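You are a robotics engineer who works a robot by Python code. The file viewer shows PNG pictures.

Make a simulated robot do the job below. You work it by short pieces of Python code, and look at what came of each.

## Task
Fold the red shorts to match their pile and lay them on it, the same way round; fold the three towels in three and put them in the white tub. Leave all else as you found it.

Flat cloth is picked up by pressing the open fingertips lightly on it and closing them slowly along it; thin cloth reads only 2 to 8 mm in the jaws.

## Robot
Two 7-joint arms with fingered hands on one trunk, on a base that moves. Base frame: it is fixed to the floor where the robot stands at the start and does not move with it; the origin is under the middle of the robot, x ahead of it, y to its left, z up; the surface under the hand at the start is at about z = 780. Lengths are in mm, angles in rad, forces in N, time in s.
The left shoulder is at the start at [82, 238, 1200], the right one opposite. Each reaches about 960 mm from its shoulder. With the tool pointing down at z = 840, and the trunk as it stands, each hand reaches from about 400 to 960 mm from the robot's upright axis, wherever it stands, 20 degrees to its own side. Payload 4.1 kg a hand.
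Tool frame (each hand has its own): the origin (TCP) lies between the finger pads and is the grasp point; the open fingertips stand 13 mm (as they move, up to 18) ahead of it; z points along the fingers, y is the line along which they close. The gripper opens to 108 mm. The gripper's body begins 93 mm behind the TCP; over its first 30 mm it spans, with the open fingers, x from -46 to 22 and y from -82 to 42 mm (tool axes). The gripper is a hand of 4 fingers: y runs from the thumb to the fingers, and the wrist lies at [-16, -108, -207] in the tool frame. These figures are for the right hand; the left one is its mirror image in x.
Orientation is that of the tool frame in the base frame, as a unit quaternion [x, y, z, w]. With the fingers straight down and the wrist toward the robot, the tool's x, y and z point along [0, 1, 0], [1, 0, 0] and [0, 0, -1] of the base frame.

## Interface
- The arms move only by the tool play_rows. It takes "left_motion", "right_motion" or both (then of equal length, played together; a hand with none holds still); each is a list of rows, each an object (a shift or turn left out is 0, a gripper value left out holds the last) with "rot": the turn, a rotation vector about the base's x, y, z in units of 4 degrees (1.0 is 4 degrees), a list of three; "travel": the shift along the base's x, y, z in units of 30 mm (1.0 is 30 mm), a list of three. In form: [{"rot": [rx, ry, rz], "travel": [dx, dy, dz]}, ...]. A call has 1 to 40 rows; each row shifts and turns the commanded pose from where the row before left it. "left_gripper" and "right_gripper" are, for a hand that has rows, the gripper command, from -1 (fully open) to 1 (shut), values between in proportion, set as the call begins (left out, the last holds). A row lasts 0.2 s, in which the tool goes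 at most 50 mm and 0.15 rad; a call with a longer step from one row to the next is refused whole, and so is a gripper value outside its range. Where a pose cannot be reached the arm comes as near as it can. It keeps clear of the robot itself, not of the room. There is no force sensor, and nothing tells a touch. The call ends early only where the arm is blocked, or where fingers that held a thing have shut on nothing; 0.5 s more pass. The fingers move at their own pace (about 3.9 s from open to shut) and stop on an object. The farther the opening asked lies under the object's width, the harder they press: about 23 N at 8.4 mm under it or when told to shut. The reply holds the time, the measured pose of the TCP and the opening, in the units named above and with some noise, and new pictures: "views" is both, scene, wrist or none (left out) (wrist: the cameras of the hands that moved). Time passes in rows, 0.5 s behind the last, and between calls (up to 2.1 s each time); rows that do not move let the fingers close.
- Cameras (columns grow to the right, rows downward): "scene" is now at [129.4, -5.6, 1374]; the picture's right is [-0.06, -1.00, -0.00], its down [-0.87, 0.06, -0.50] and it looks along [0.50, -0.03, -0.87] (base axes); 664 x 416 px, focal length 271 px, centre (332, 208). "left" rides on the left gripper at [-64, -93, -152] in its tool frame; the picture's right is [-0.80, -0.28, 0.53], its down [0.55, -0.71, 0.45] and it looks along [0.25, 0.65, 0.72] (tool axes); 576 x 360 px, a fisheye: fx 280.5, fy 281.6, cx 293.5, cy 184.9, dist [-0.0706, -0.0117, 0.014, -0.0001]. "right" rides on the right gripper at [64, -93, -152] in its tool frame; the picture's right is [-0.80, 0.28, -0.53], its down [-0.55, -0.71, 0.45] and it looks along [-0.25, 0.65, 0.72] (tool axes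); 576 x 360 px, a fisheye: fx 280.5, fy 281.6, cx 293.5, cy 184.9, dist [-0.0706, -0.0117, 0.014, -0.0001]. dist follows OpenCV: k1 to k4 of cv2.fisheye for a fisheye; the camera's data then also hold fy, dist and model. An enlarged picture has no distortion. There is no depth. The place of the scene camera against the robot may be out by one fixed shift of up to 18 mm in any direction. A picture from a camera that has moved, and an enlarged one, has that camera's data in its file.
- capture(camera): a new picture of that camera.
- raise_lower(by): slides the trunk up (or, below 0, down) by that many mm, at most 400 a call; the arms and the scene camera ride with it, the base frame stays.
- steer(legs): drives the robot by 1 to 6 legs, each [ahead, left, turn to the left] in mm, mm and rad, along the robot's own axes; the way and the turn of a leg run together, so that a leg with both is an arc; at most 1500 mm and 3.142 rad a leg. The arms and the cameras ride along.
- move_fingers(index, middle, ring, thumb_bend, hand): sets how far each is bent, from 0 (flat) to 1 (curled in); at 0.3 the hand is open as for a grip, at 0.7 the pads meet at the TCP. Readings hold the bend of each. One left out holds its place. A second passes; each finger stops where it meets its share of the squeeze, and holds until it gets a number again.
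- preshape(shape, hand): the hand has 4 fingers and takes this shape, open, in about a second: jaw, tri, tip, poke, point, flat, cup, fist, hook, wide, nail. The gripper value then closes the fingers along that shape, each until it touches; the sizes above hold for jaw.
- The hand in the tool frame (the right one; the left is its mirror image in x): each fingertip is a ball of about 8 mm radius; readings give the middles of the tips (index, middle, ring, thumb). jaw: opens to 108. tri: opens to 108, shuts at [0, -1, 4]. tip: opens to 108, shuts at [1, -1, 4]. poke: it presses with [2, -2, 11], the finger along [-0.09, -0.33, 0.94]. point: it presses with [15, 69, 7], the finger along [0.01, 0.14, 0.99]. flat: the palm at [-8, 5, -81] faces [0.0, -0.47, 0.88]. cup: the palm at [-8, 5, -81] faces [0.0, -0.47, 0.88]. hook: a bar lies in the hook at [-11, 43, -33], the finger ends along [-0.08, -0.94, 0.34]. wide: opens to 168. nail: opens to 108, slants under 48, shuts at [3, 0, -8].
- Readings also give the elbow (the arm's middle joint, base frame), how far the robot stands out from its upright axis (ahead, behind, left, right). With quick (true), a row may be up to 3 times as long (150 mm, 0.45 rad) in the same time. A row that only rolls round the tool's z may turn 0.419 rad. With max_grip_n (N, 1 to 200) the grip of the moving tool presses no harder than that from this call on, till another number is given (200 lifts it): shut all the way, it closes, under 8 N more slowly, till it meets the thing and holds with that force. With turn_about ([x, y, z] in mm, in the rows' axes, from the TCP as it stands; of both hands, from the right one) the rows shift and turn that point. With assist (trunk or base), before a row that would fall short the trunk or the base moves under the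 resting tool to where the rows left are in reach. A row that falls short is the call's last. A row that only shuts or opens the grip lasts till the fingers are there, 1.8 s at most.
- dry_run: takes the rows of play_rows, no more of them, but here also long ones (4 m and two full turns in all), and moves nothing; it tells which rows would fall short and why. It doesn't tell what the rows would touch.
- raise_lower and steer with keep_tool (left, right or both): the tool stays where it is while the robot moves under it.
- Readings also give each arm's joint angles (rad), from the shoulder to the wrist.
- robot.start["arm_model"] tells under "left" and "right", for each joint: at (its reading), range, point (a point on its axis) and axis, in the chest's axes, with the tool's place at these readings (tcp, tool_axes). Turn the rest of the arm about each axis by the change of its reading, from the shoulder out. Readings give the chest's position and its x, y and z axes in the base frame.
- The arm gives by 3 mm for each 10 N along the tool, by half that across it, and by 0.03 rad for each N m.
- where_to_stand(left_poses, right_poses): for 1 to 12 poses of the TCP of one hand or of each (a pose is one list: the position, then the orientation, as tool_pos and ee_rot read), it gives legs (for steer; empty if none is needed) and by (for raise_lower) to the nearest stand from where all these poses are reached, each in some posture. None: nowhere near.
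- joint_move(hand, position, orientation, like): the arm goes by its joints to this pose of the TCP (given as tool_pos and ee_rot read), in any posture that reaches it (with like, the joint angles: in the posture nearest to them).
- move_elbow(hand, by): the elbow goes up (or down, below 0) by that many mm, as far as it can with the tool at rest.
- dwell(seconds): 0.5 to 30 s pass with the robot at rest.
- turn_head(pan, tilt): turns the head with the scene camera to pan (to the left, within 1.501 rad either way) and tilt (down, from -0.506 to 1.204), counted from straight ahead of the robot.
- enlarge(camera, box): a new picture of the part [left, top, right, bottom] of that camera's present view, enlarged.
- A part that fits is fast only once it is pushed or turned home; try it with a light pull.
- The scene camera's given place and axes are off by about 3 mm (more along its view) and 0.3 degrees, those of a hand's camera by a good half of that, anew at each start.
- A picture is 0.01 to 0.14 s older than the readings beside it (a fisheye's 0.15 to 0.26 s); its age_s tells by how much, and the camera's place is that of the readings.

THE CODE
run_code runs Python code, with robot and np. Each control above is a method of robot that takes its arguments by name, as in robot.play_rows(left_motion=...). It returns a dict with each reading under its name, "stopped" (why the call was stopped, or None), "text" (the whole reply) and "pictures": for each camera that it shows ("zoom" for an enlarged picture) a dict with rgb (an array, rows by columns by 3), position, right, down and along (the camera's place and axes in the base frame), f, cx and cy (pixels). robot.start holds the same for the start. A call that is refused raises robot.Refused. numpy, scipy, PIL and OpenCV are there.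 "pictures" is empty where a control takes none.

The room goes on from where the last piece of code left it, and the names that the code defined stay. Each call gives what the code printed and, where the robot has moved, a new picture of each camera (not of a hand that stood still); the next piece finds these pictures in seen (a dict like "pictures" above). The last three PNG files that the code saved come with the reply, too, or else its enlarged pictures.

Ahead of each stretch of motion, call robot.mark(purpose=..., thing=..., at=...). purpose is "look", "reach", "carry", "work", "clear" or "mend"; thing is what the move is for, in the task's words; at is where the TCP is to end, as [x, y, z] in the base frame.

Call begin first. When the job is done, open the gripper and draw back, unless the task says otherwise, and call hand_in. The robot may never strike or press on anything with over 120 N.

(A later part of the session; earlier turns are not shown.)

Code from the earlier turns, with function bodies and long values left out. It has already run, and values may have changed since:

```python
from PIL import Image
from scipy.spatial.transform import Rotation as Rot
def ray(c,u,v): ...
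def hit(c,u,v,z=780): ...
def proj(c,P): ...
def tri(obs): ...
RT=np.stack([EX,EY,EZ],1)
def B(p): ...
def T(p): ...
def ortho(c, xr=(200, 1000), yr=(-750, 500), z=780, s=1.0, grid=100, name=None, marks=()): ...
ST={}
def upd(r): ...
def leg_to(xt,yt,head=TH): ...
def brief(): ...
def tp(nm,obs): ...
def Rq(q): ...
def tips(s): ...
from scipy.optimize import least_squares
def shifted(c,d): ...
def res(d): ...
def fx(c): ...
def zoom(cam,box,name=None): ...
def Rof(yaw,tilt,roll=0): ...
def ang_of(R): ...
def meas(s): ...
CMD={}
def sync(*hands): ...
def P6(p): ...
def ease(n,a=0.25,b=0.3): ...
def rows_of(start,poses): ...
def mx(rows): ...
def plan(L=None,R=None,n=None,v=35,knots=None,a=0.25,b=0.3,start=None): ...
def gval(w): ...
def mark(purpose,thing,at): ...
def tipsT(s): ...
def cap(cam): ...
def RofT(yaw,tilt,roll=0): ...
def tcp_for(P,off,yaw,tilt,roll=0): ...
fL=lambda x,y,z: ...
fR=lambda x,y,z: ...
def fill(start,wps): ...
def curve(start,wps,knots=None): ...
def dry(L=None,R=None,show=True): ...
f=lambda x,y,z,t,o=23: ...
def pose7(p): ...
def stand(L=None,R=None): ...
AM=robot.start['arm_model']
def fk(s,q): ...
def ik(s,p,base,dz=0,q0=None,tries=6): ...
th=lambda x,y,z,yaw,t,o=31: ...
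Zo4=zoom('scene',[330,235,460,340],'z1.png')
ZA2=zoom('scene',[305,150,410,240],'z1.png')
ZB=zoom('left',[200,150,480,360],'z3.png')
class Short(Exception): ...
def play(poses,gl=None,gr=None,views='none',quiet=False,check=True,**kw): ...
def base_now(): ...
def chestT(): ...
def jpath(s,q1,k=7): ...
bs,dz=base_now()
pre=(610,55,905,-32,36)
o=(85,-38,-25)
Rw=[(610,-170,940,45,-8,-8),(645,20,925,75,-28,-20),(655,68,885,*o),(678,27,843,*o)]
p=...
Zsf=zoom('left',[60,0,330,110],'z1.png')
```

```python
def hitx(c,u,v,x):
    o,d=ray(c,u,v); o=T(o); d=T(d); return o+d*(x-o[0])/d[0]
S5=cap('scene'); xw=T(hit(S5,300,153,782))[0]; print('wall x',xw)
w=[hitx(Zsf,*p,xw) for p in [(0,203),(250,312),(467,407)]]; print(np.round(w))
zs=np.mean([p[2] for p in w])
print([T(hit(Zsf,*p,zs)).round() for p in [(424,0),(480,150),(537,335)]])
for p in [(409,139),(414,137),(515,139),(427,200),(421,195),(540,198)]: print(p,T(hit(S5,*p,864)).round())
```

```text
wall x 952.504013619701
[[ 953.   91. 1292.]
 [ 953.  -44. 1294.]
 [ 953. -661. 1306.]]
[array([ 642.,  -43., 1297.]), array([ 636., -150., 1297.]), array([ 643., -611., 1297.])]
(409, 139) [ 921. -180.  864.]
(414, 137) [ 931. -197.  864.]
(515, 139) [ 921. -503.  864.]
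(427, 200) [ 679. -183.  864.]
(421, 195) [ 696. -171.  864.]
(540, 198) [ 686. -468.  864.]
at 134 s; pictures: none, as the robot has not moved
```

```python
def ike(s,p,ez,base=None,dz=None,q0=None):
    if base is None: base,dz=base_now()
    p=P6(p); ch=np.array([base[0]+4,base[1]+2,1196+dz]); tgt=p[:3]-ch; Rt=RofT(*p[3:])
    lo,hi=np.array(AM[s]['range']).T; lo=lo+0.04; hi=hi-0.04
    q0=np.clip(np.array(q0 if q0 is not None else ST[s+'_joint angles']),lo+1e-3,hi-1e-3)
    def f(q):
        x,R,pts=fk(s,q); return np.r_[x-tgt,200*Rot.from_matrix(R@Rt.T).as_rotvec(),0.05*(pts[3][2]+ch[2]-ez),0.1*(q-q0)]
    o=least_squares(f,q0,bounds=(lo,hi),max_nfev=100); x,R,pts=fk(s,o.x)
    return np.linalg.norm(o.fun[:6]),o.x,pts[3]+ch,pts[5]+ch
for nm,o in (('across',(85,-38,-25)),('across2',(70,-25,-35)),('shake',tuple(ang_of(RT@Rot.from_euler('x',25,degrees=True).as_matrix()@RofT(0,42))))):
    print(nm,np.round(o))
    for P in [(678,27,843),(690,-80,970)]:
        for ez in (1000,1100,1180):
            e,q,el,w=ike('right',P+o,ez); print('  ',P,ez,round(e,1),q,el.round(),w.round())
```

```text
across [ 85 -38 -25]
   (678, 27, 843) 1000 0.0 [ 0.93  0.42 -1.14  1.91  0.68 -1.72 -0.29] [ 504. -252. 1000.] [ 609.   68. 1063.]
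   (678, 27, 843) 1100 0.0 [ 1.2   0.54 -1.45  1.94  0.87 -1.46 -0.05] [ 547. -267. 1100.] [ 609.   68. 1063.]
   (678, 27, 843) 1180 0.0 [ 1.43  0.56 -1.71  1.96  0.97 -1.24  0.11] [ 566. -252. 1180.] [ 609.   68. 1063.]
   (690, -80, 970) 1000 0.2 [ 0.91  0.59 -0.77  2.13  0.88 -1.97 -0.45] [ 498. -317. 1030.] [ 620.  -40. 1190.]
   (690, -80, 970) 1100 0.0 [ 1.07  0.75 -0.98  2.15  1.02 -1.77 -0.31] [ 512. -352. 1100.] [ 621.  -39. 1190.]
   (690, -80, 970) 1180 0.0 [ 1.28  0.86 -1.24  2.17  1.12 -1.54 -0.2 ] [ 520. -368. 1180.] [ 621.  -39. 1190.]
across2 [ 70 -25 -35]
   (678, 27, 843) 1000 0.0 [ 0.9   0.5  -1.23  2.02  0.46 -1.57  0.01] [ 493. -286. 1000.] [ 571.   42. 1051.]
   (678, 27, 843) 1100 0.0 [ 1.18  0.61 -1.55  2.05  0.58 -1.37  0.3 ] [ 538. -294. 1100.] [ 571.   42. 1051.]
   (678, 27, 843) 1180 0.0 [ 1.42  0.62 -1.82  2.05  0.63 -1.19  0.52] [ 561. -274. 1180.] [ 571.   42. 1051.]
   (690, -80, 970) 1000 0.0 [ 0.8   0.6  -0.75  2.24  0.64 -1.85 -0.29] [ 470. -334. 1000.] [ 583.  -65. 1178.]
   (690, -80, 970) 1100 0.0 [ 1.02  0.84 -1.04  2.27  0.79 -1.6  -0.05] [ 491. -385. 1100.] [ 583.  -65. 1178.]
   (690, -80, 970) 1180 0.0 [ 1.24  0.95 -1.32  2.28  0.84 -1.4   0.11] [ 500. -397. 1180.] [ 583.  -65. 1178.]
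shake [-21.  37.  32.]
   (678, 27, 843) 1000 0.0 [ 0.86  0.66 -1.73  1.94 -0.63 -1.54  2.41] [ 464. -344. 1000.] [459. -22. 910.]
   (678, 27, 843) 1100 0.0 [ 1.23  0.57 -2.18  1.98 -0.39 -1.74  2.81] [ 541. -286. 1100.] [459. -22. 910.]
   (678, 27, 843) 1180 0.2 [ 1.36  0.51 -2.32  2.   -0.28 -1.79  2.96] [ 559. -252. 1134.] [459. -22. 910.]
   (690, -80, 970) 1000 0.0 [ 0.55  0.92 -1.14  2.27 -0.53 -1.28  1.98] [ 367. -445. 1000.] [ 471. -129. 1037.]
   (690, -80, 970) 1100 0.0 [ 0.91  1.06 -1.57  2.28 -0.52 -1.41  2.32] [ 426. -455. 1100.] [ 471. -129. 1037.]
   (690, -80, 970) 1180 0.0 [ 1.24  1.06 -1.97  2.29 -0.48 -1.51  2.59] [ 471. -432. 1180.] [ 471. -129. 1037.]
at 134 s; pictures: none, as the robot has not moved
```

```python
OR=(72,-27,-40); print(RofT(*OR).round(2))
GR=np.r_[678,27,843,OR]
preR=GR.copy(); preR[:3]=GR[:3]-RofT(*OR)[:,2]*62+[0,8,0]; print(preR)
e,q,el,w=ike('right',preR,1110); print(e,q,el,w)
jpath('right',q,9); qpre=q
```

```text
[[-0.82  0.28  0.5 ]
 [-0.04  0.85 -0.53]
 [-0.57 -0.45 -0.68]]
[646  67 885  72 -27 -40]
0.00017485842283717864 [ 1.24  0.51 -1.54  2.14  0.58 -1.55  0.31] [ 553.01 -253.7  1110.04] [ 525.25   85.5  1084.65]
  tcp [ 555. -251.  941.] elbow [ 277. -526. 1328.] wrist [ 443. -297. 1141.]
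  tcp [ 591. -247.  932.] elbow [ 333. -508. 1328.] wrist [ 476. -268. 1135.]
  tcp [ 625. -227.  925.] elbow [ 387. -484. 1317.] wrist [ 505. -230. 1126.]
  tcp [ 653. -194.  917.] elbow [ 435. -455. 1297.] wrist [ 527. -184. 1114.]
  tcp [ 672. -149.  908.] elbow [ 477. -421. 1268.] wrist [ 541. -133. 1101.]
  tcp [681. -98. 899.] elbow [ 510. -384. 1234.] wrist [ 547.  -78. 1090.]
  tcp [679. -42. 892.] elbow [ 535. -343. 1194.] wrist [ 545.  -21. 1083.]
  tcp [667.  14. 887.] elbow [ 549. -299. 1152.] wrist [ 537.   34. 1080.]
  tcp [646.  67. 885.] elbow [ 553. -254. 1110.] wrist [ 525.   85. 1085.]
at 134 s; pictures: none, as the robot has not moved
```

```python
preR=np.r_[636,72,912,OR]
e,q,el,w=ike('right',preR,1110)
def jmove(s,p,q=None):
    p7=pose7(P6(p)); a=dict(hand=s,position=p7[:3],orientation=p7[3:])
    if q is not None: a['like']=[float(x) for x in q]
    r=upd(robot.joint_move(**a)); CMD[s]=P6(p); print(s,'stopped',r['stopped'],'err',(meas(s)-CMD[s]).round(1)); return r
mark('mend','take the cross fold of the red shorts at its near end',GR)
r=jmove('right',preR,q); brief()
ZC2=zoom('right',[170,120,400,340],'z2.png')
```

```text
right stopped None err [ 0.3 -0.2  0.4  0.1  0.   0.3]
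t 137.5 stopped None base(T) [98. 66.] head 0.004 chest z 1196.2
left T [806.9  89.  873.7] w 49.6 elbow [ 506.  446. 1047.] q [0.969, 0.597, -0.845, 1.136, 2.368, -0.956, -1.4]
right T [636.3  71.8 912.4] w 54.0 elbow [ 554. -250. 1115.] q [1.253, 0.511, -1.475, 2.199, 0.625, -1.632, 0.311]
at 138 s; pictures: scene, right, z2.png
```

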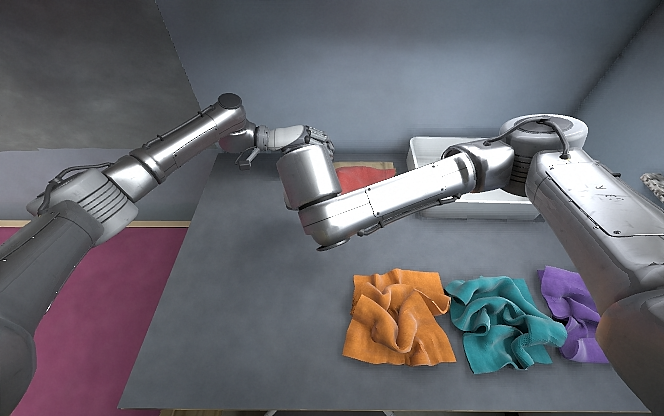

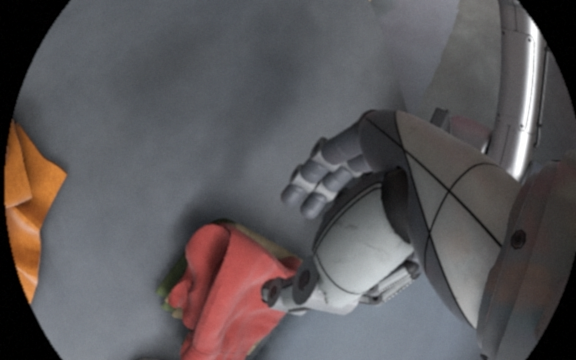

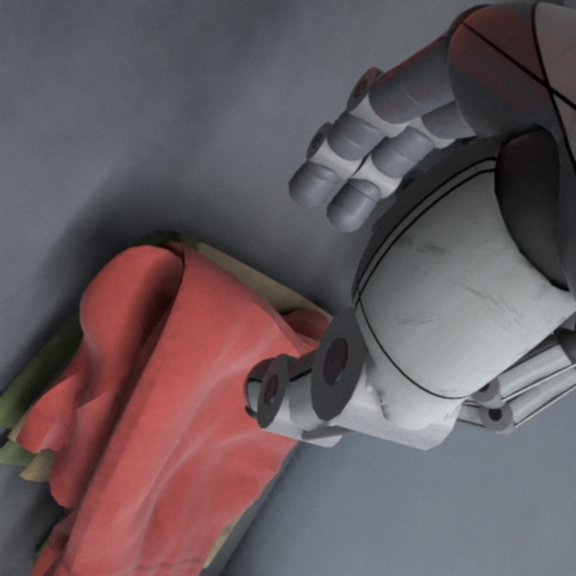

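```python
GR=np.r_[685,25,842,OR]
r=play(plan(R=[np.r_[662,56,868,OR],GR],v=16,b=0.5))
ZB=zoom('left',[260,100,500,320],'z1.png')
r=play(plan(R=[GR+[0,0,1,0,0,0]],n=11),gr=0)
ZC2=zoom('right',[180,160,380,350],'z2.png')
r=play(plan(R=[np.r_[640,30,845,OR]],v=12))
ZB=zoom('left',[240,100,500,340],'z3.png')
```

```text
right n 10 t 139.8 cmd [685.  25. 842.  72. -27. -40.] err [-0.4 -0.5  0.   0.1  0.   0.3] w 54.0 tips [[9.1, 35.6, 3.7], [-9.4, 36.5, 3.9], [-3.2, -36.8, 3.1]]
right n 11 t 145.0 cmd [685.  25. 843.  72. -27. -40.] err [-0.5 -0.4 -0.8  0.3 -0.   0.3] w 0.0 tips [[8.9, 5.8, 4.2], [-12.9, 4.7, 5.9], [0.1, -13.2, 5.4]]
right n 5 t 146.8 cmd [640.  30. 845.  72. -27. -40.] err [ 0.1 -0.8 -0.8  0.3 -0.   0.3] w 0.0 tips [[8.9, 5.8, 4.2], [-12.9, 4.7, 5.9], [0.1, -13.2, 5.4]]
at 147 s; pictures: scene, right, z1.png, z2.png, z3.png
```

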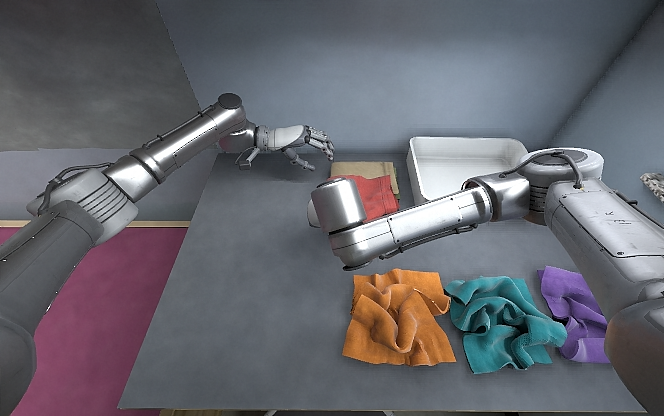

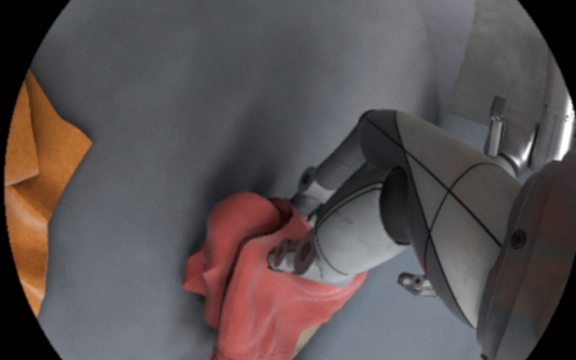

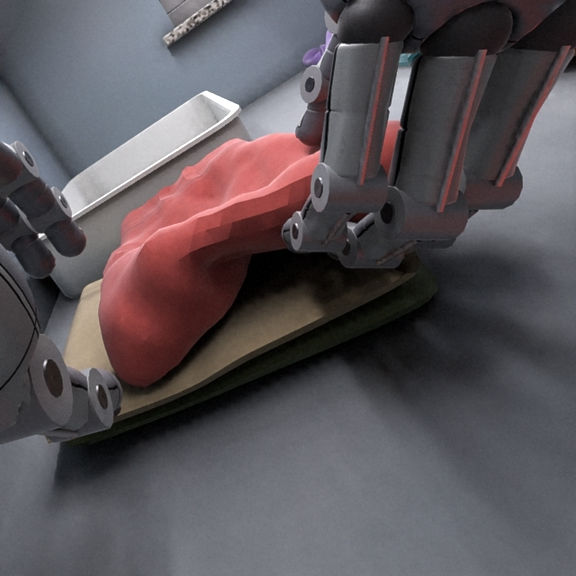

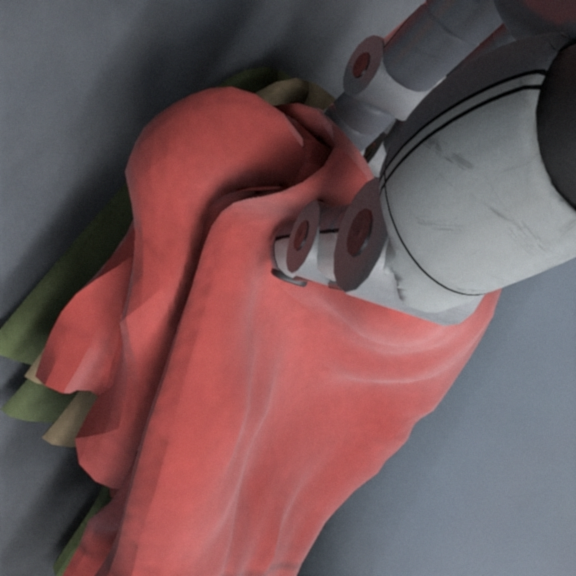

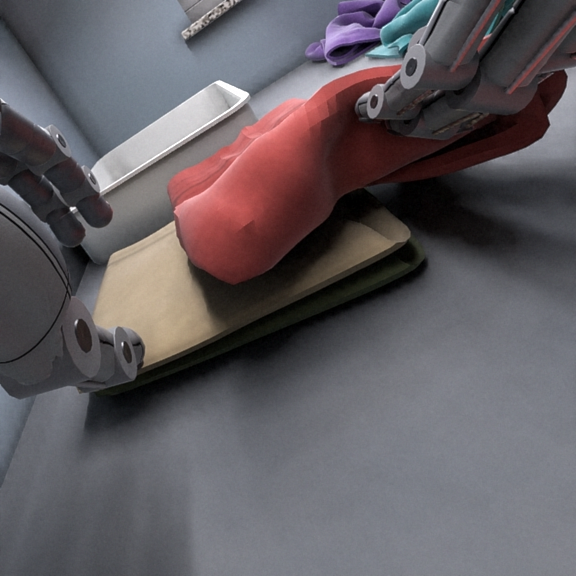

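```python
ZC2=zoom('right',[270,220,420,360],'z2.png')
ZA2=zoom('scene',[320,150,420,230],'z1.png')
for p in [(232,284),(185,260),(174,208),(250,226),(225,190),(332,205),(330,90)]:
    print(p,[T(hit(ZB,*p,z)).round().tolist() for z in (815,830,845,860)])
```

```text
(232, 284) [[764.0, 48.0, 815.0], [760.0, 75.0, 830.0], [756.0, 101.0, 845.0], [752.0, 127.0, 860.0]]
(185, 260) [[790.0, -8.0, 815.0], [782.0, 26.0, 830.0], [775.0, 59.0, 845.0], [768.0, 93.0, 860.0]]
(174, 208) [[794.0, -125.0, 815.0], [786.0, -77.0, 830.0], [779.0, -28.0, 845.0], [771.0, 21.0, 860.0]]
(250, 226) [[741.0, -6.0, 815.0], [740.0, 27.0, 830.0], [739.0, 61.0, 845.0], [738.0, 94.0, 860.0]]
(225, 190) [[744.0, -95.0, 815.0], [743.0, -50.0, 830.0], [741.0, -6.0, 845.0], [740.0, 39.0, 860.0]]
(332, 205) [[697.0, 21.0, 815.0], [702.0, 51.0, 830.0], [706.0, 81.0, 845.0], [711.0, 110.0, 860.0]]
(330, 90) [[608.0, -201.0, 815.0], [624.0, -143.0, 830.0], [640.0, -84.0, 845.0], [656.0, -26.0, 860.0]]
at 147 s; pictures: z2.png, z1.png
```

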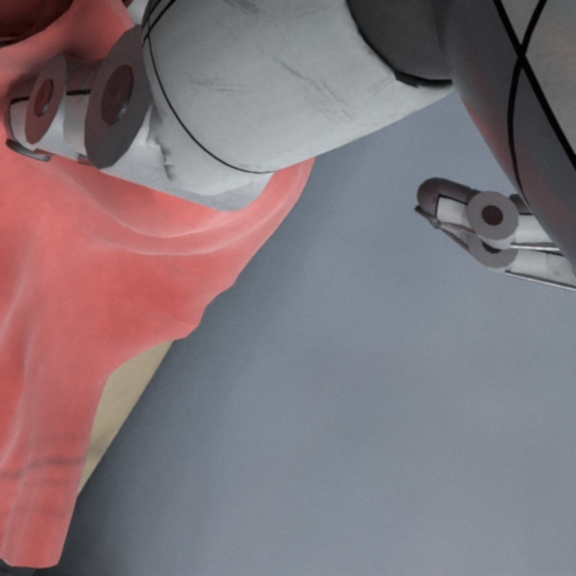

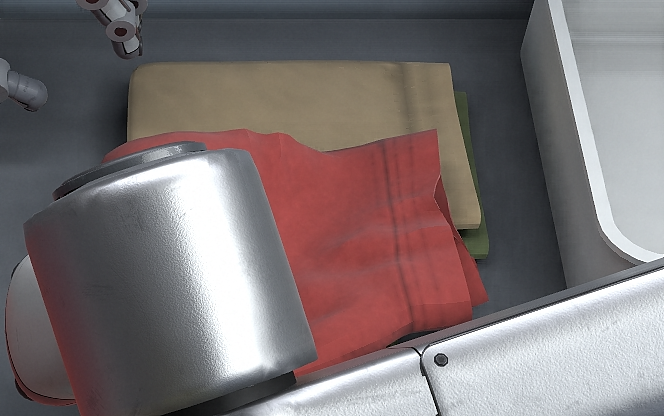

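```python
mark('mend','take the cross fold of the red shorts at its far end',(752,35,838))
GL=np.r_[752,36,839,-85,37,0]
r=play(plan(L=[(765,80,862,-85,37,0),(753,52,845,-85,37,0),GL],v=16,b=0.4),gl=56)
ZB=zoom('left',[220,130,460,350],'z1.png')
p=plan(L=[GL+[0,-4,-3,0,0,0]],n=11)
r=play(p,gl=0)
ZB=zoom('left',[220,130,460,350],'z2.png')
```

```text
left n 10 t 150.1 cmd [752.  36. 839. -85.  37.   0.] err [-0.8 -0.5  0.7  0.2 -0.  -0.3] w 55.6 tips [[-7.4, 36.6, 4.4], [9.5, 35.6, 3.7], [3.9, -36.8, 2.7]]
left n 11 t 155.3 cmd [752.  32. 836. -85.  37.   0.] err [-0.9 -0.4  0.5  0.2  0.1 -0.4] w 0.0 tips [[-8.2, 5.2, 4.9], [8.9, 4.9, 5.1], [-0.4, -13.4, 4.2]]
at 155 s; pictures: scene, left, z1.png, z2.png
```

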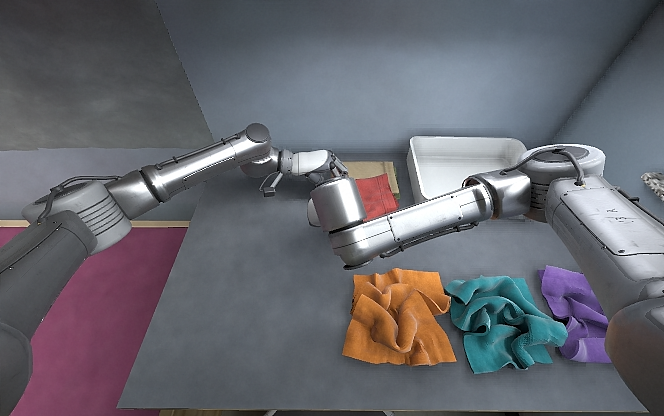

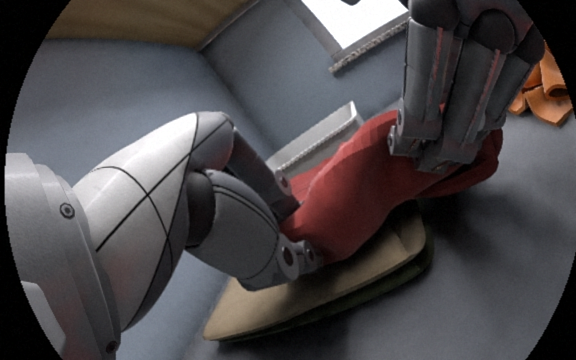

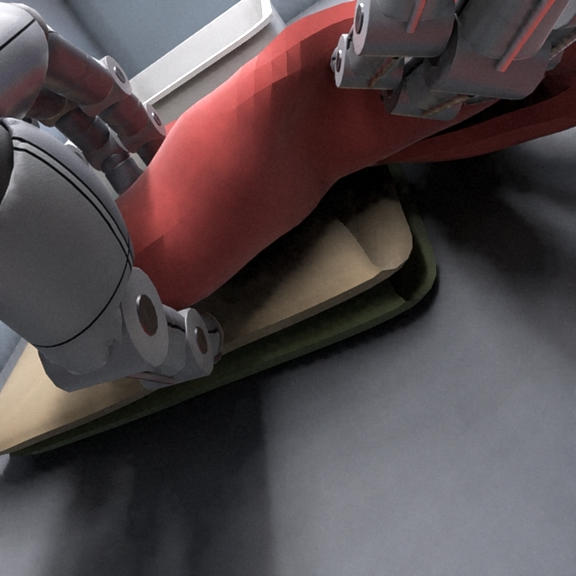

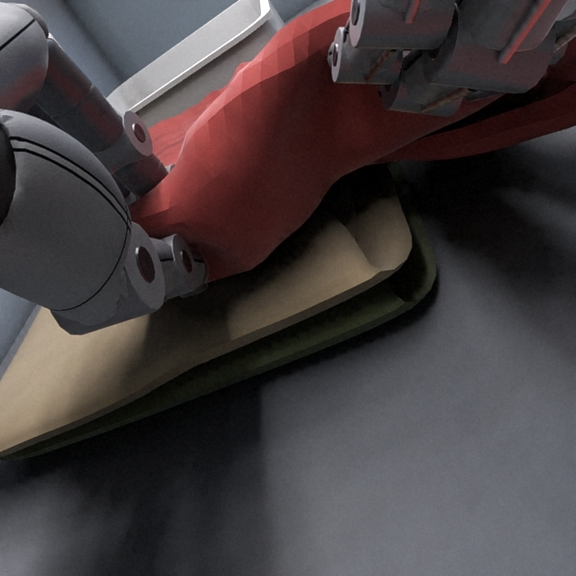

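```python
r=play(plan(L=[(772,0,900,-85,37,0),(795,-45,974,-85,37,0)],R=[np.r_[652,0,903,OR],np.r_[668,-45,974,OR]],v=20,knots=[0,0.47,1])); brief()
ZB=zoom('left',[220,150,520,360],'z1.png')
ZC2=zoom('right',[130,170,380,360],'z2.png')
ZA2=zoom('scene',[320,110,430,230],'z3.png')
```

```text
left n 12 t 160.5 cmd [795. -45. 974. -85.  37.   0.] err [-1.6 -1.7  0.6  0.3 -0.  -0.6] w 0.0 tips [[-8.2, 5.2, 4.9], [8.9, 4.9, 5.1], [-0.4, -13.4, 4.2]]
right n 12 t 160.5 cmd [668. -45. 974.  72. -27. -40.] err [ 1.2 -1.6 -0.1  0.3  0.   0.4] w 0.0 tips [[8.9, 5.8, 4.2], [-12.9, 4.7, 5.9], [0.1, -13.2, 5.4]]
t 160.5 stopped None base(T) [98. 66.] head 0.004 chest z 1195.4
left T [793.4 -46.7 974.6] w 0.0 elbow [ 548.  407. 1123.] q [1.223, 0.571, -1.08, 1.386, 2.279, -0.585, -1.014]
right T [669.2 -46.6 973.9] w 0.0 elbow [ 517. -370. 1176.] q [1.274, 0.874, -1.363, 2.358, 0.759, -1.503, 0.15]
at 161 s; pictures: scene, right, left, z1.png, z2.png, z3.png
```

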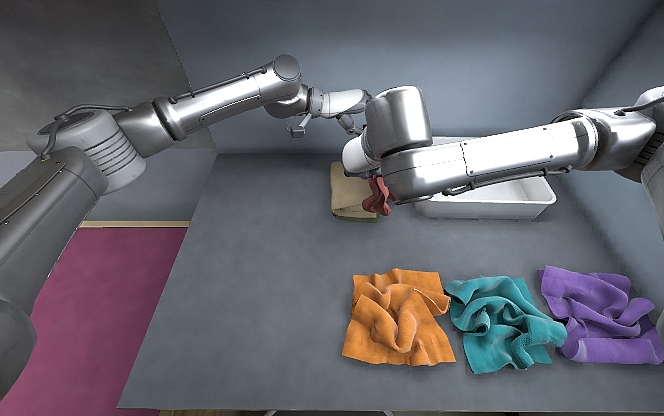

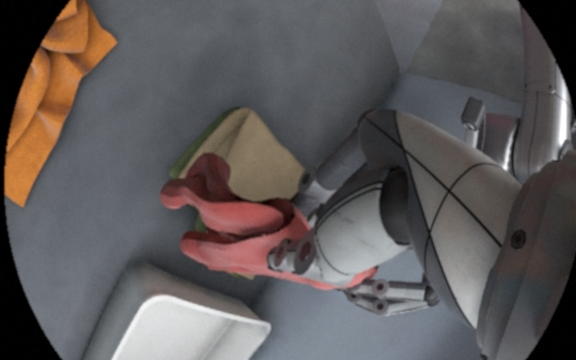

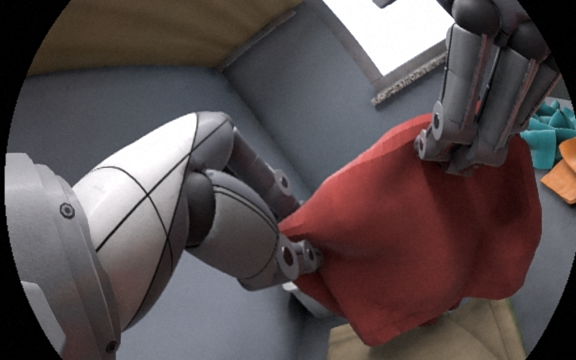

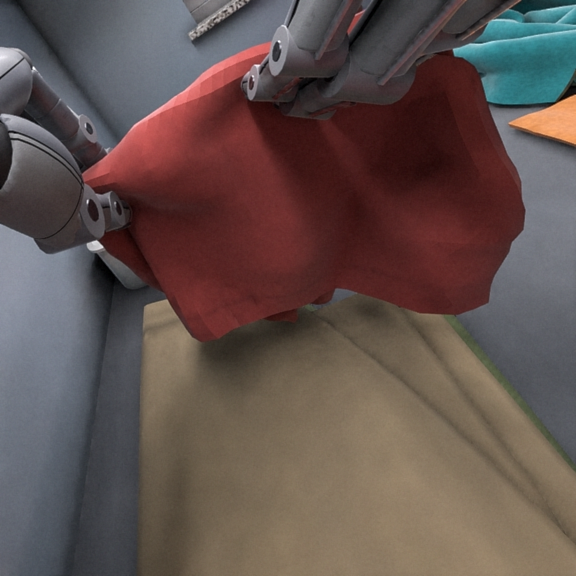

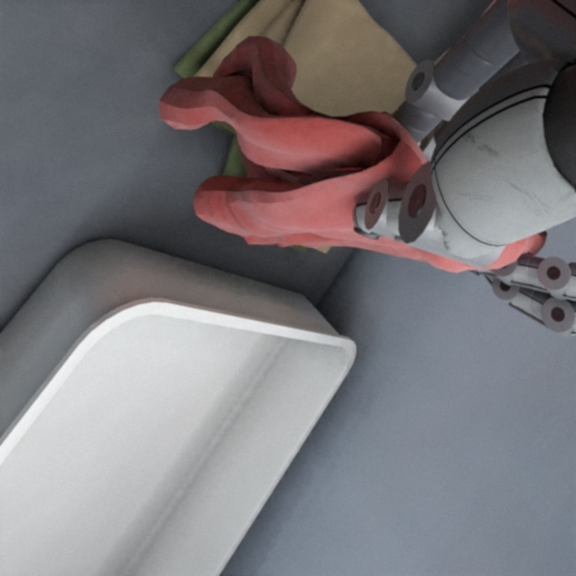

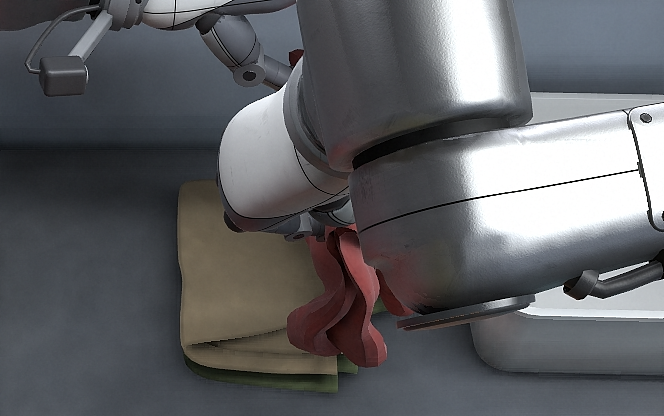

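```python
tp('leg1 near corner',[(ZA2,328,355),(ZB,490,302)])
tp('leg1 near curl',[(ZA2,290,335),(ZB,455,314),(ZC2,270,40)])
tp('leg2 near',[(ZA2,372,365),(ZC2,163,112)])
tp('waist near',[(ZA2,402,314),(ZC2,197,205)])
for z in (815,830,845,860): print(z,'far corner',T(hit(ZB,203,341,z)).round(),'mid hem',T(hit(ZB,335,290,z)).round(),'waist',T(hit(ZB,285,320,z)).round())
```

```text
leg1 near corner [657.2 -41.6 830.6] [11.7 11.7]
leg1 near curl [671.3 -19.5 843.5] [4.5 1.4 4.7]
leg2 near [637.4 -79.2 854.8] [1.9 1.9]
waist near [ 676.8 -107.9  867.1] [6.2 6.2]
815 far corner [815. -67. 815.] mid hem [711. -72. 815.] waist [750. -63. 815.]
830 far corner [808. -55. 830.] mid hem [711. -60. 830.] waist [748. -51. 830.]
845 far corner [801. -43. 845.] mid hem [711. -48. 845.] waist [746. -39. 845.]
860 far corner [795. -31. 860.] mid hem [712. -35. 860.] waist [743. -28. 860.]
at 161 s; pictures: none, as the robot has not moved
```

```python
mark('carry','the folded red shorts onto their pile',(838,30,838))
Lw=[(830,-80,968,-85,37,0),(837,-68,942,-85,39,0),(837,-22,888,-85,43,0),(837,30,838,-85,47,0)]
Rw=[np.r_[705,-80,968,OR],(712,-68,942,72,-29,-40),(712,-22,888,72,-32,-40),(712,30,840,72,-35,-40)]
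r=play(plan(L=Lw,R=Rw,v=20,knots=[0,0.22,0.36,0.68,1],a=0.15,b=0.3)); brief()
ZB=zoom('left',[220,130,520,360],'z1.png')
ZC2=zoom('right',[130,170,380,360],'z2.png')
ZA2=zoom('scene',[310,130,430,240],'z3.png')
```

```text
left n 15 t 164.6 cmd [837.  30. 838. -85.  47.   0.] err [-1.2 -0.8 -0.9  0.4  0.2 -0.2] w 0.0 tips [[-11.5, 4.3, 4.2], [6.9, 4.2, 6.2], [-0.6, -12.0, 3.8]]
right n 15 t 164.6 cmd [712.  30. 840.  72. -35. -40.] err [-0.  -0.8  0.1  0.   0.   0.1] w 0.0 tips [[8.9, 5.8, 4.2], [-12.9, 4.7, 5.9], [0.1, -13.2, 5.4]]
t 164.6 stopped None base(T) [98. 65.] head 0.004 chest z 1195.2
left T [835.8  29.2 837.1] w 0.0 elbow [ 523.  352. 1023.] q [0.997, 0.335, -0.702, 0.724, 2.381, -1.077, -1.644]
right T [712.   29.2 840.1] w 0.0 elbow [ 546. -259. 1095.] q [1.201, 0.524, -1.536, 1.916, 0.623, -1.461, 0.098]
at 165 s; pictures: scene, right, left, z1.png, z2.png, z3.png
```

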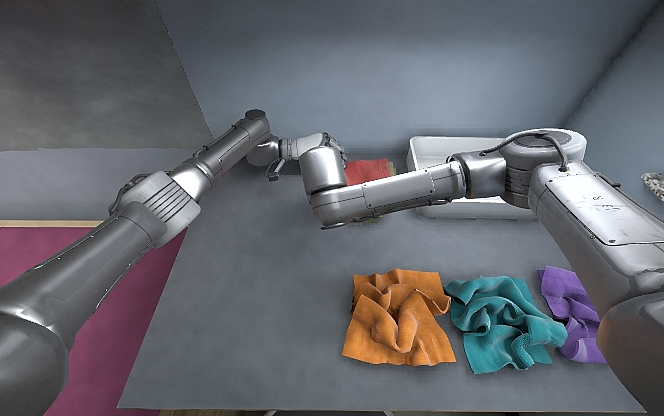

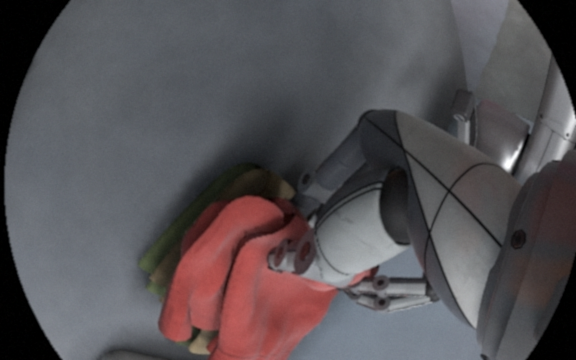

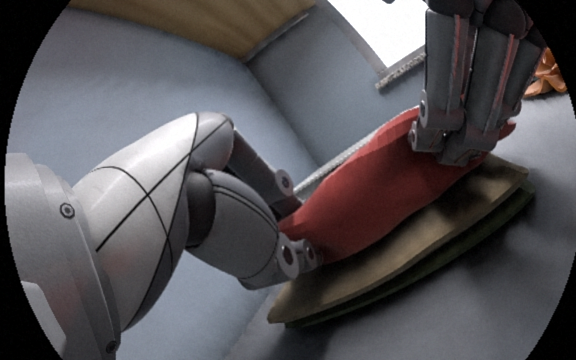

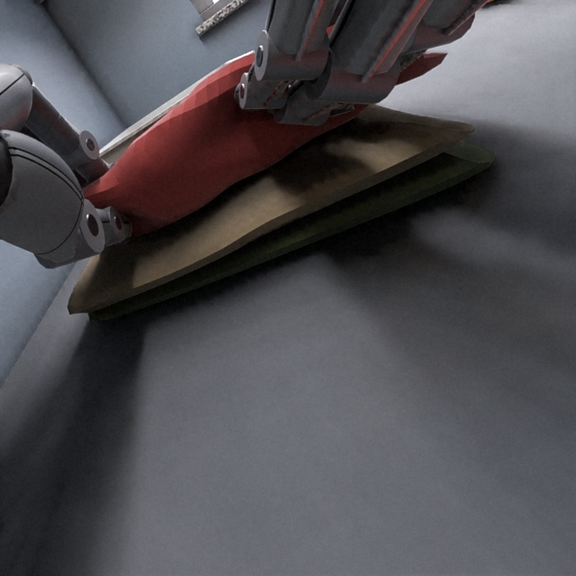

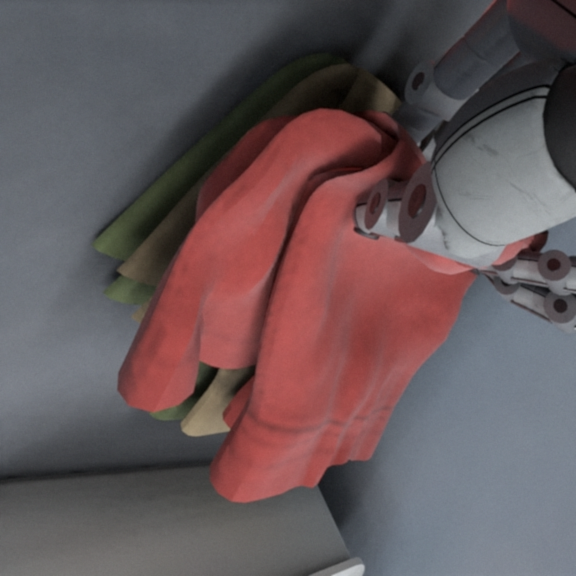

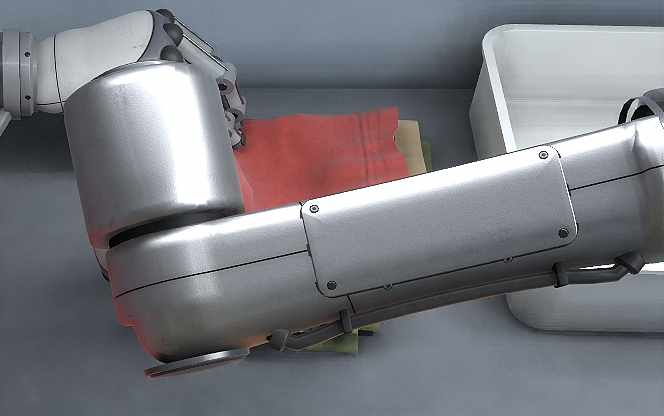

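```python
ZC3=zoom('right',[140,180,260,330],'z1.png')
ZB3=zoom('left',[420,80,540,220],'z2.png')
print([T(hit(ZA2,397,107,z)).round() for z in (825,840,855)])
for nm,p in [('leg1 end',(198,205)),('leg1',(262,122)),('leg2 end',(125,395)),('waist near',(222,497)),('tan waist',(184,432)),('tan hem',(119,272)),('green hem',(94,244))]:
    print(nm,[T(hit(ZC2,*p,z)).round().tolist() for z in (790,805,820,835,850)])
```

```text
[array([ 877., -113.,  825.]), array([ 860., -108.,  840.]), array([ 844., -104.,  855.])]
leg1 end [[683.0, -31.0, 790.0], [672.0, -24.0, 805.0], [661.0, -18.0, 820.0], [650.0, -11.0, 835.0], [639.0, -4.0, 850.0]]
leg1 [[680.0, 13.0, 790.0], [670.0, 16.0, 805.0], [659.0, 19.0, 820.0], [648.0, 21.0, 835.0], [637.0, 24.0, 850.0]]
leg2 end [[723.0, -128.0, 790.0], [708.0, -112.0, 805.0], [693.0, -97.0, 820.0], [679.0, -81.0, 835.0], [664.0, -66.0, 850.0]]
waist near [[850.0, -206.0, 790.0], [824.0, -183.0, 805.0], [797.0, -160.0, 820.0], [771.0, -138.0, 835.0], [745.0, -115.0, 850.0]]
tan waist [[775.0, -151.0, 790.0], [756.0, -134.0, 805.0], [736.0, -116.0, 820.0], [717.0, -98.0, 835.0], [697.0, -81.0, 850.0]]
tan hem [[675.0, -69.0, 790.0], [665.0, -59.0, 805.0], [655.0, -48.0, 820.0], [644.0, -38.0, 835.0], [634.0, -28.0, 850.0]]
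green hem [[658.0, -60.0, 790.0], [650.0, -50.0, 805.0], [641.0, -41.0, 820.0], [632.0, -32.0, 835.0], [623.0, -22.0, 850.0]]
at 167 s; pictures: z1.png, z2.png
```

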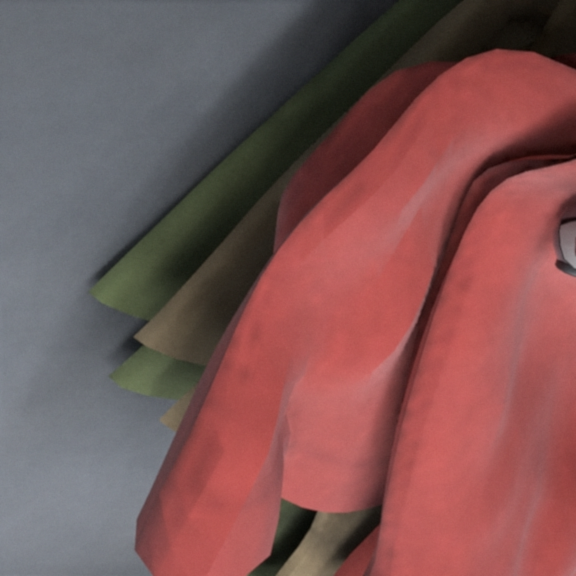

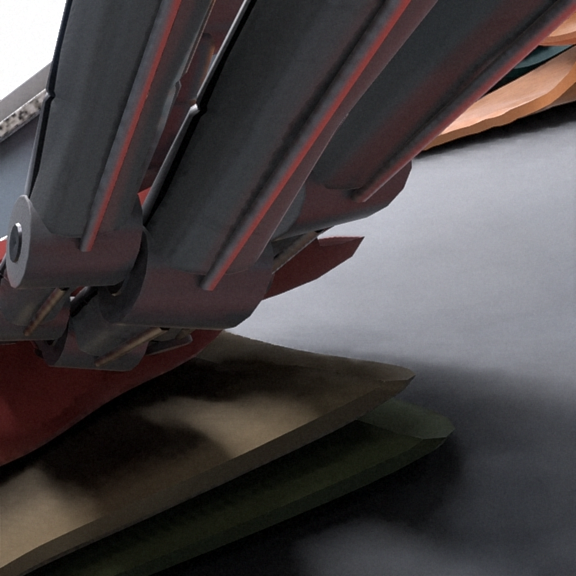

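```python
mark('clear','the red shorts on their pile',(620,150,930))
p1=plan(L=[(837,36,845,-85,45,0)],R=[(712,36,846,72,-35,-40)],n=8,a=0.3,b=0)
st={s:p1[s][-1] for s in p1}
p2=plan(L=[(835,90,848,-85,42,0),(800,160,885,-70,30,0),(700,300,930,-35,15,0)],R=[(705,90,849,72,-33,-40),(660,95,900,62,-22,-28),(600,-60,940,35,-5,-8)],v=36,knots=[0,0.22,0.48,1],a=0.25,start=st)
r=play({s:np.vstack([p1[s],p2[s]]) for s in p1},gl=44,gr=44); brief()
ZA2=zoom('scene',[310,135,420,235],'z3.png')
ZC2=zoom('right',[190,60,400,250],'z2.png')
ZB=zoom('left',[330,40,520,200],'z1.png')
```

```text
left n 25 t 173.2 cmd [700. 300. 930. -35.  15.   0.] err [-0.9 -0.1  0.4 -0.   0.   0.1] w 44.8 tips [[-8.3, 29.9, 3.6], [10.2, 28.0, 4.1], [2.7, -30.5, 3.3]]
right n 25 t 173.2 cmd [600. -60. 940.  35.  -5.  -8.] err [ 0.1 -0.6  0.7  0.1 -0.1  0.1] w 44.0 tips [[7.8, 29.4, 4.2], [-10.6, 30.5, 3.7], [-2.8, -29.6, 2.7]]
t 173.2 stopped None base(T) [98. 66.] head 0.004 chest z 1195.2
left T [699.1 299.9 930.4] w 44.8 elbow [ 455.  506. 1406.] q [2.053, 1.07, -2.531, 2.171, 2.758, 0.461, -0.684]
right T [600.1 -60.6 940.7] w 44.0 elbow [ 442. -421. 1059.] q [0.822, 0.904, -0.953, 2.489, 0.73, -1.578, 0.876]
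at 173 s; pictures: scene, right, left, z3.png, z2.png, z1.png
```

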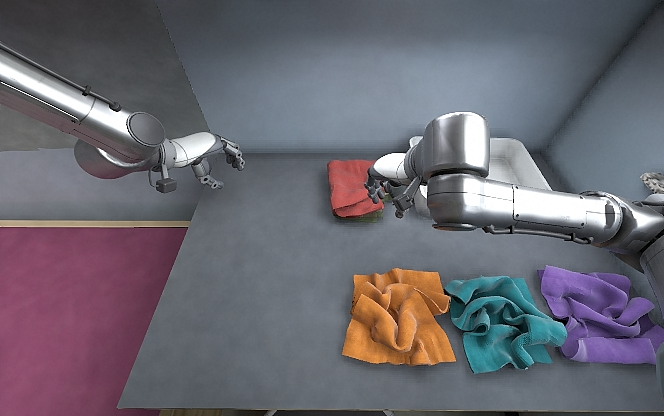

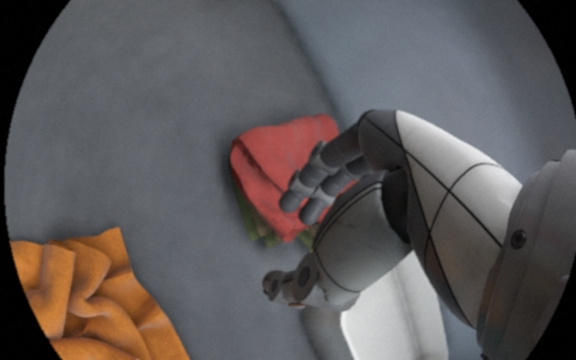

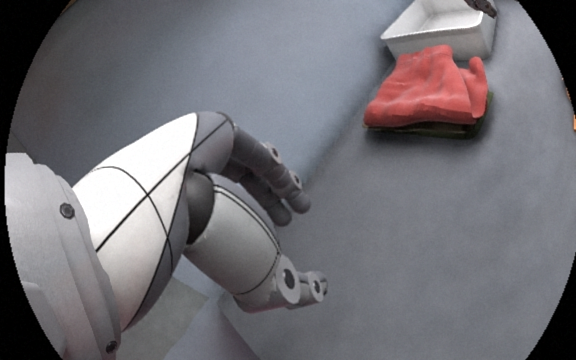

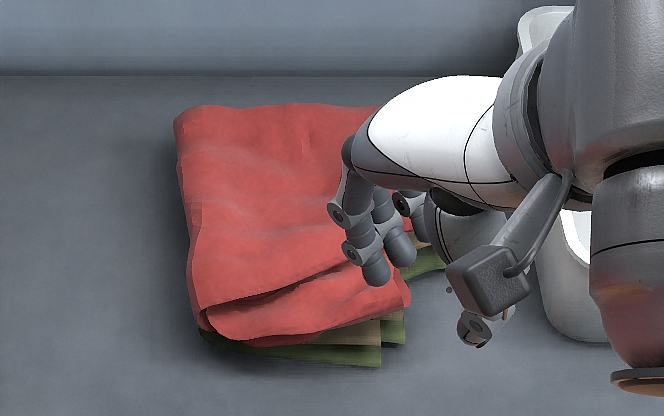

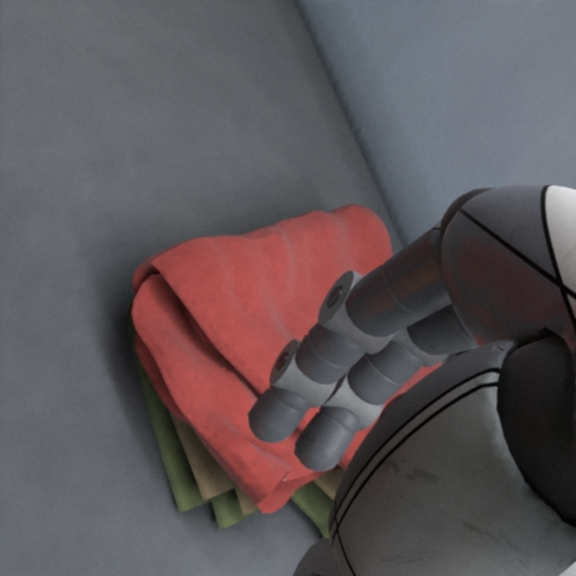

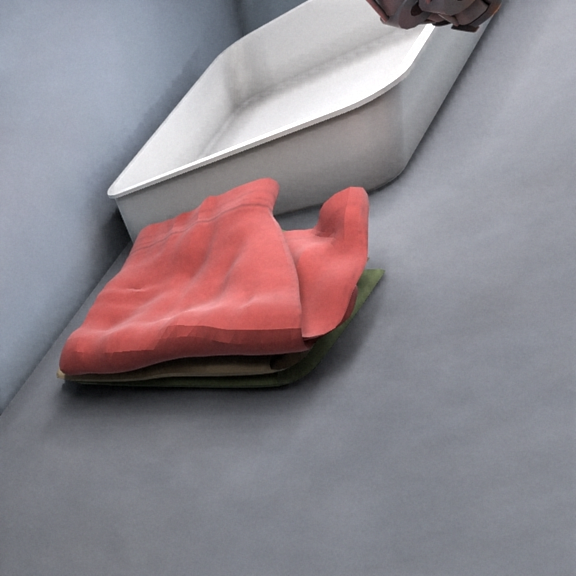

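```python
tp('spine near',[(ZA2,197,318),(ZB,305,338),(ZC2,135,272)])
tp('spine far',[(ZA2,175,122),(ZB,62,366),(ZC2,352,206)])
tp('leg2 hem',[(ZA2,410,303),(ZB,358,189),(ZC2,265,511)])
tp('green hem',[(ZA2,380,366),(ZB,384,272),(ZC2,180,511)])
tp('tan far fold',[(ZB,57,375),(ZA2,178,135)])
for z in (830,845,860,875): print(z,'waist near',T(hit(ZB,272,181,z)).round(),'waist far',T(hit(ZB,143,228,z)).round())
ZB2=zoom('left',[420,40,510,140],'z1.png')
ZA3=zoom('scene',[322,185,392,232],'z2.png')
```

```text
spine near [667.1  54.4 827. ] [2.9 2.  0.9]
spine far [843.8  71.1 830.1] [1.2 1.  1. ]
leg2 hem [672.1 -76.  841. ] [0.4 0.3 0.4]
green hem [662.4 -63.3 783.3] [2.6 3.8 1.6]
tan far fold [855.1  68.7 813.3] [4.3 4.3]
830 waist near [ 750. -151.  830.] waist far [ 866. -139.  830.]
845 waist near [ 737. -119.  845.] waist far [ 845. -108.  845.]
860 waist near [724. -87. 860.] waist far [824. -77. 860.]
875 waist near [711. -55. 875.] waist far [803. -46. 875.]
at 173 s; pictures: z1.png, z2.png
```

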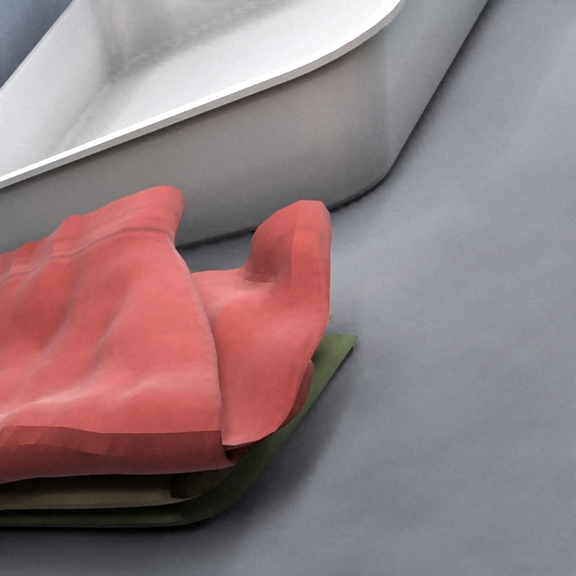

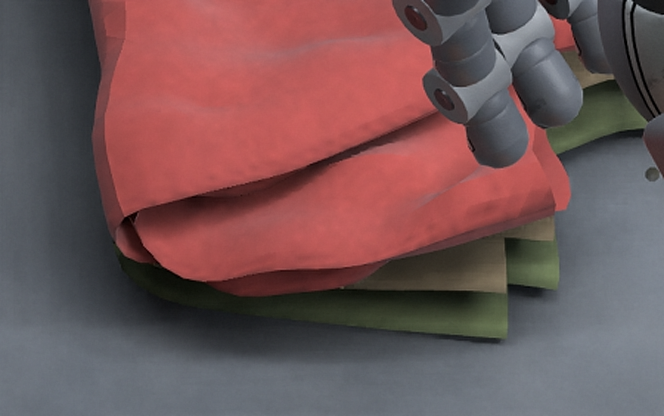

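```python
Zo5=zoom('scene',[335,260,465,375],'z1.png')
Image.fromarray(Zo4['rgb']).save('z2.png')
ZoR=zoom('right',[10,215,200,360],'z3.png')
```

```text
at 173 s; pictures: z1.png, z2.png, z3.png
```

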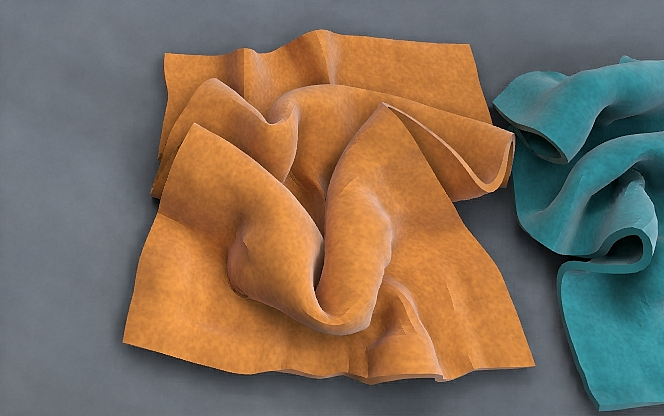

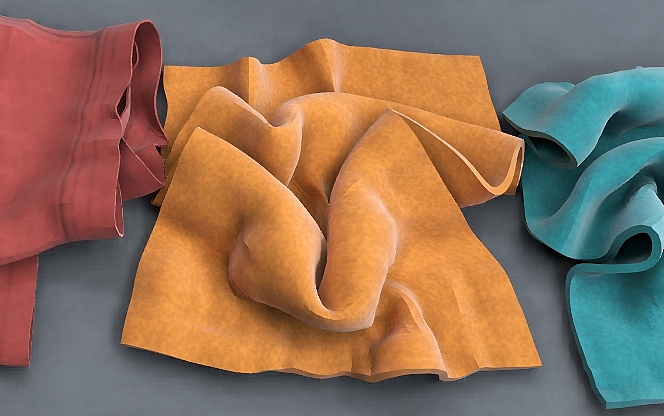

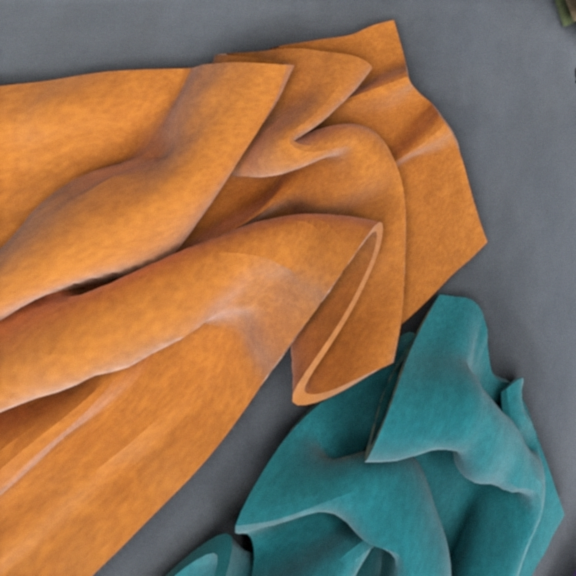

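```python
mark('reach','the orange towel',(355,-75,795))
r=upd(robot.steer(legs=[leg_to(-110,0)])); sync(); brief()
S6=cap('scene')
ZA2=zoom('scene',[300,105,400,170],'z3.png')
```

```text
t 175.6 stopped None base(T) [-111.   -2.] head 0.002 chest z 1195.2
left T [492.1 233.9 930.4] w 44.8 elbow [ 248.  440. 1406.] q [2.053, 1.07, -2.531, 2.171, 2.759, 0.461, -0.684]
right T [ 393.4 -126.5  940. ] w 44.0 elbow [ 234. -486. 1058.] q [0.822, 0.904, -0.955, 2.489, 0.728, -1.578, 0.876]
at 176 s; pictures: scene, right, left, z3.png
```

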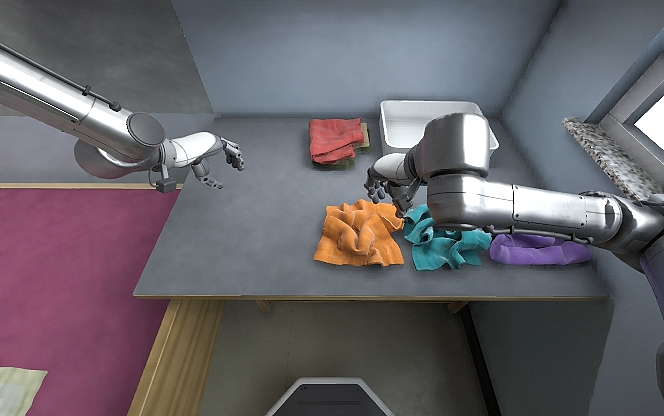

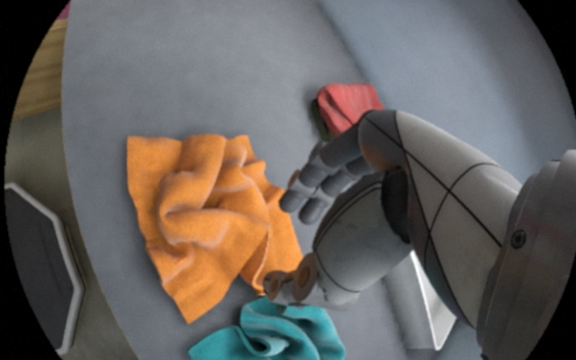

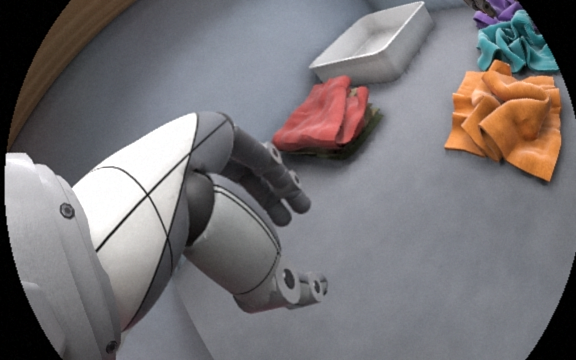

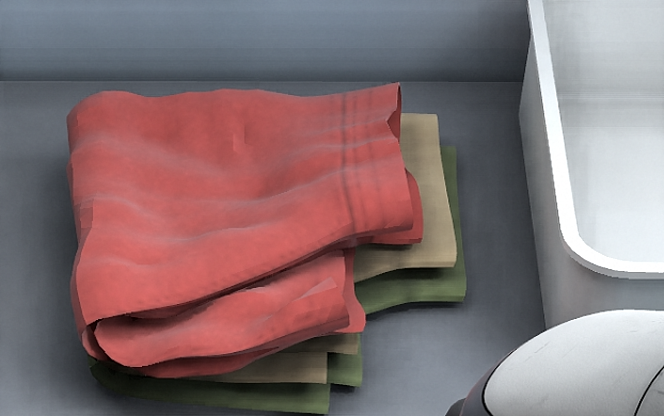

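```python
Zo6=zoom('scene',[305,190,425,275],'z1.png')
ZR=zoom('right',[110,120,330,335],'z2.png')
ZL=zoom('left',[435,55,570,190],'z3.png')
```

```text
at 176 s; pictures: z1.png, z2.png, z3.png
```

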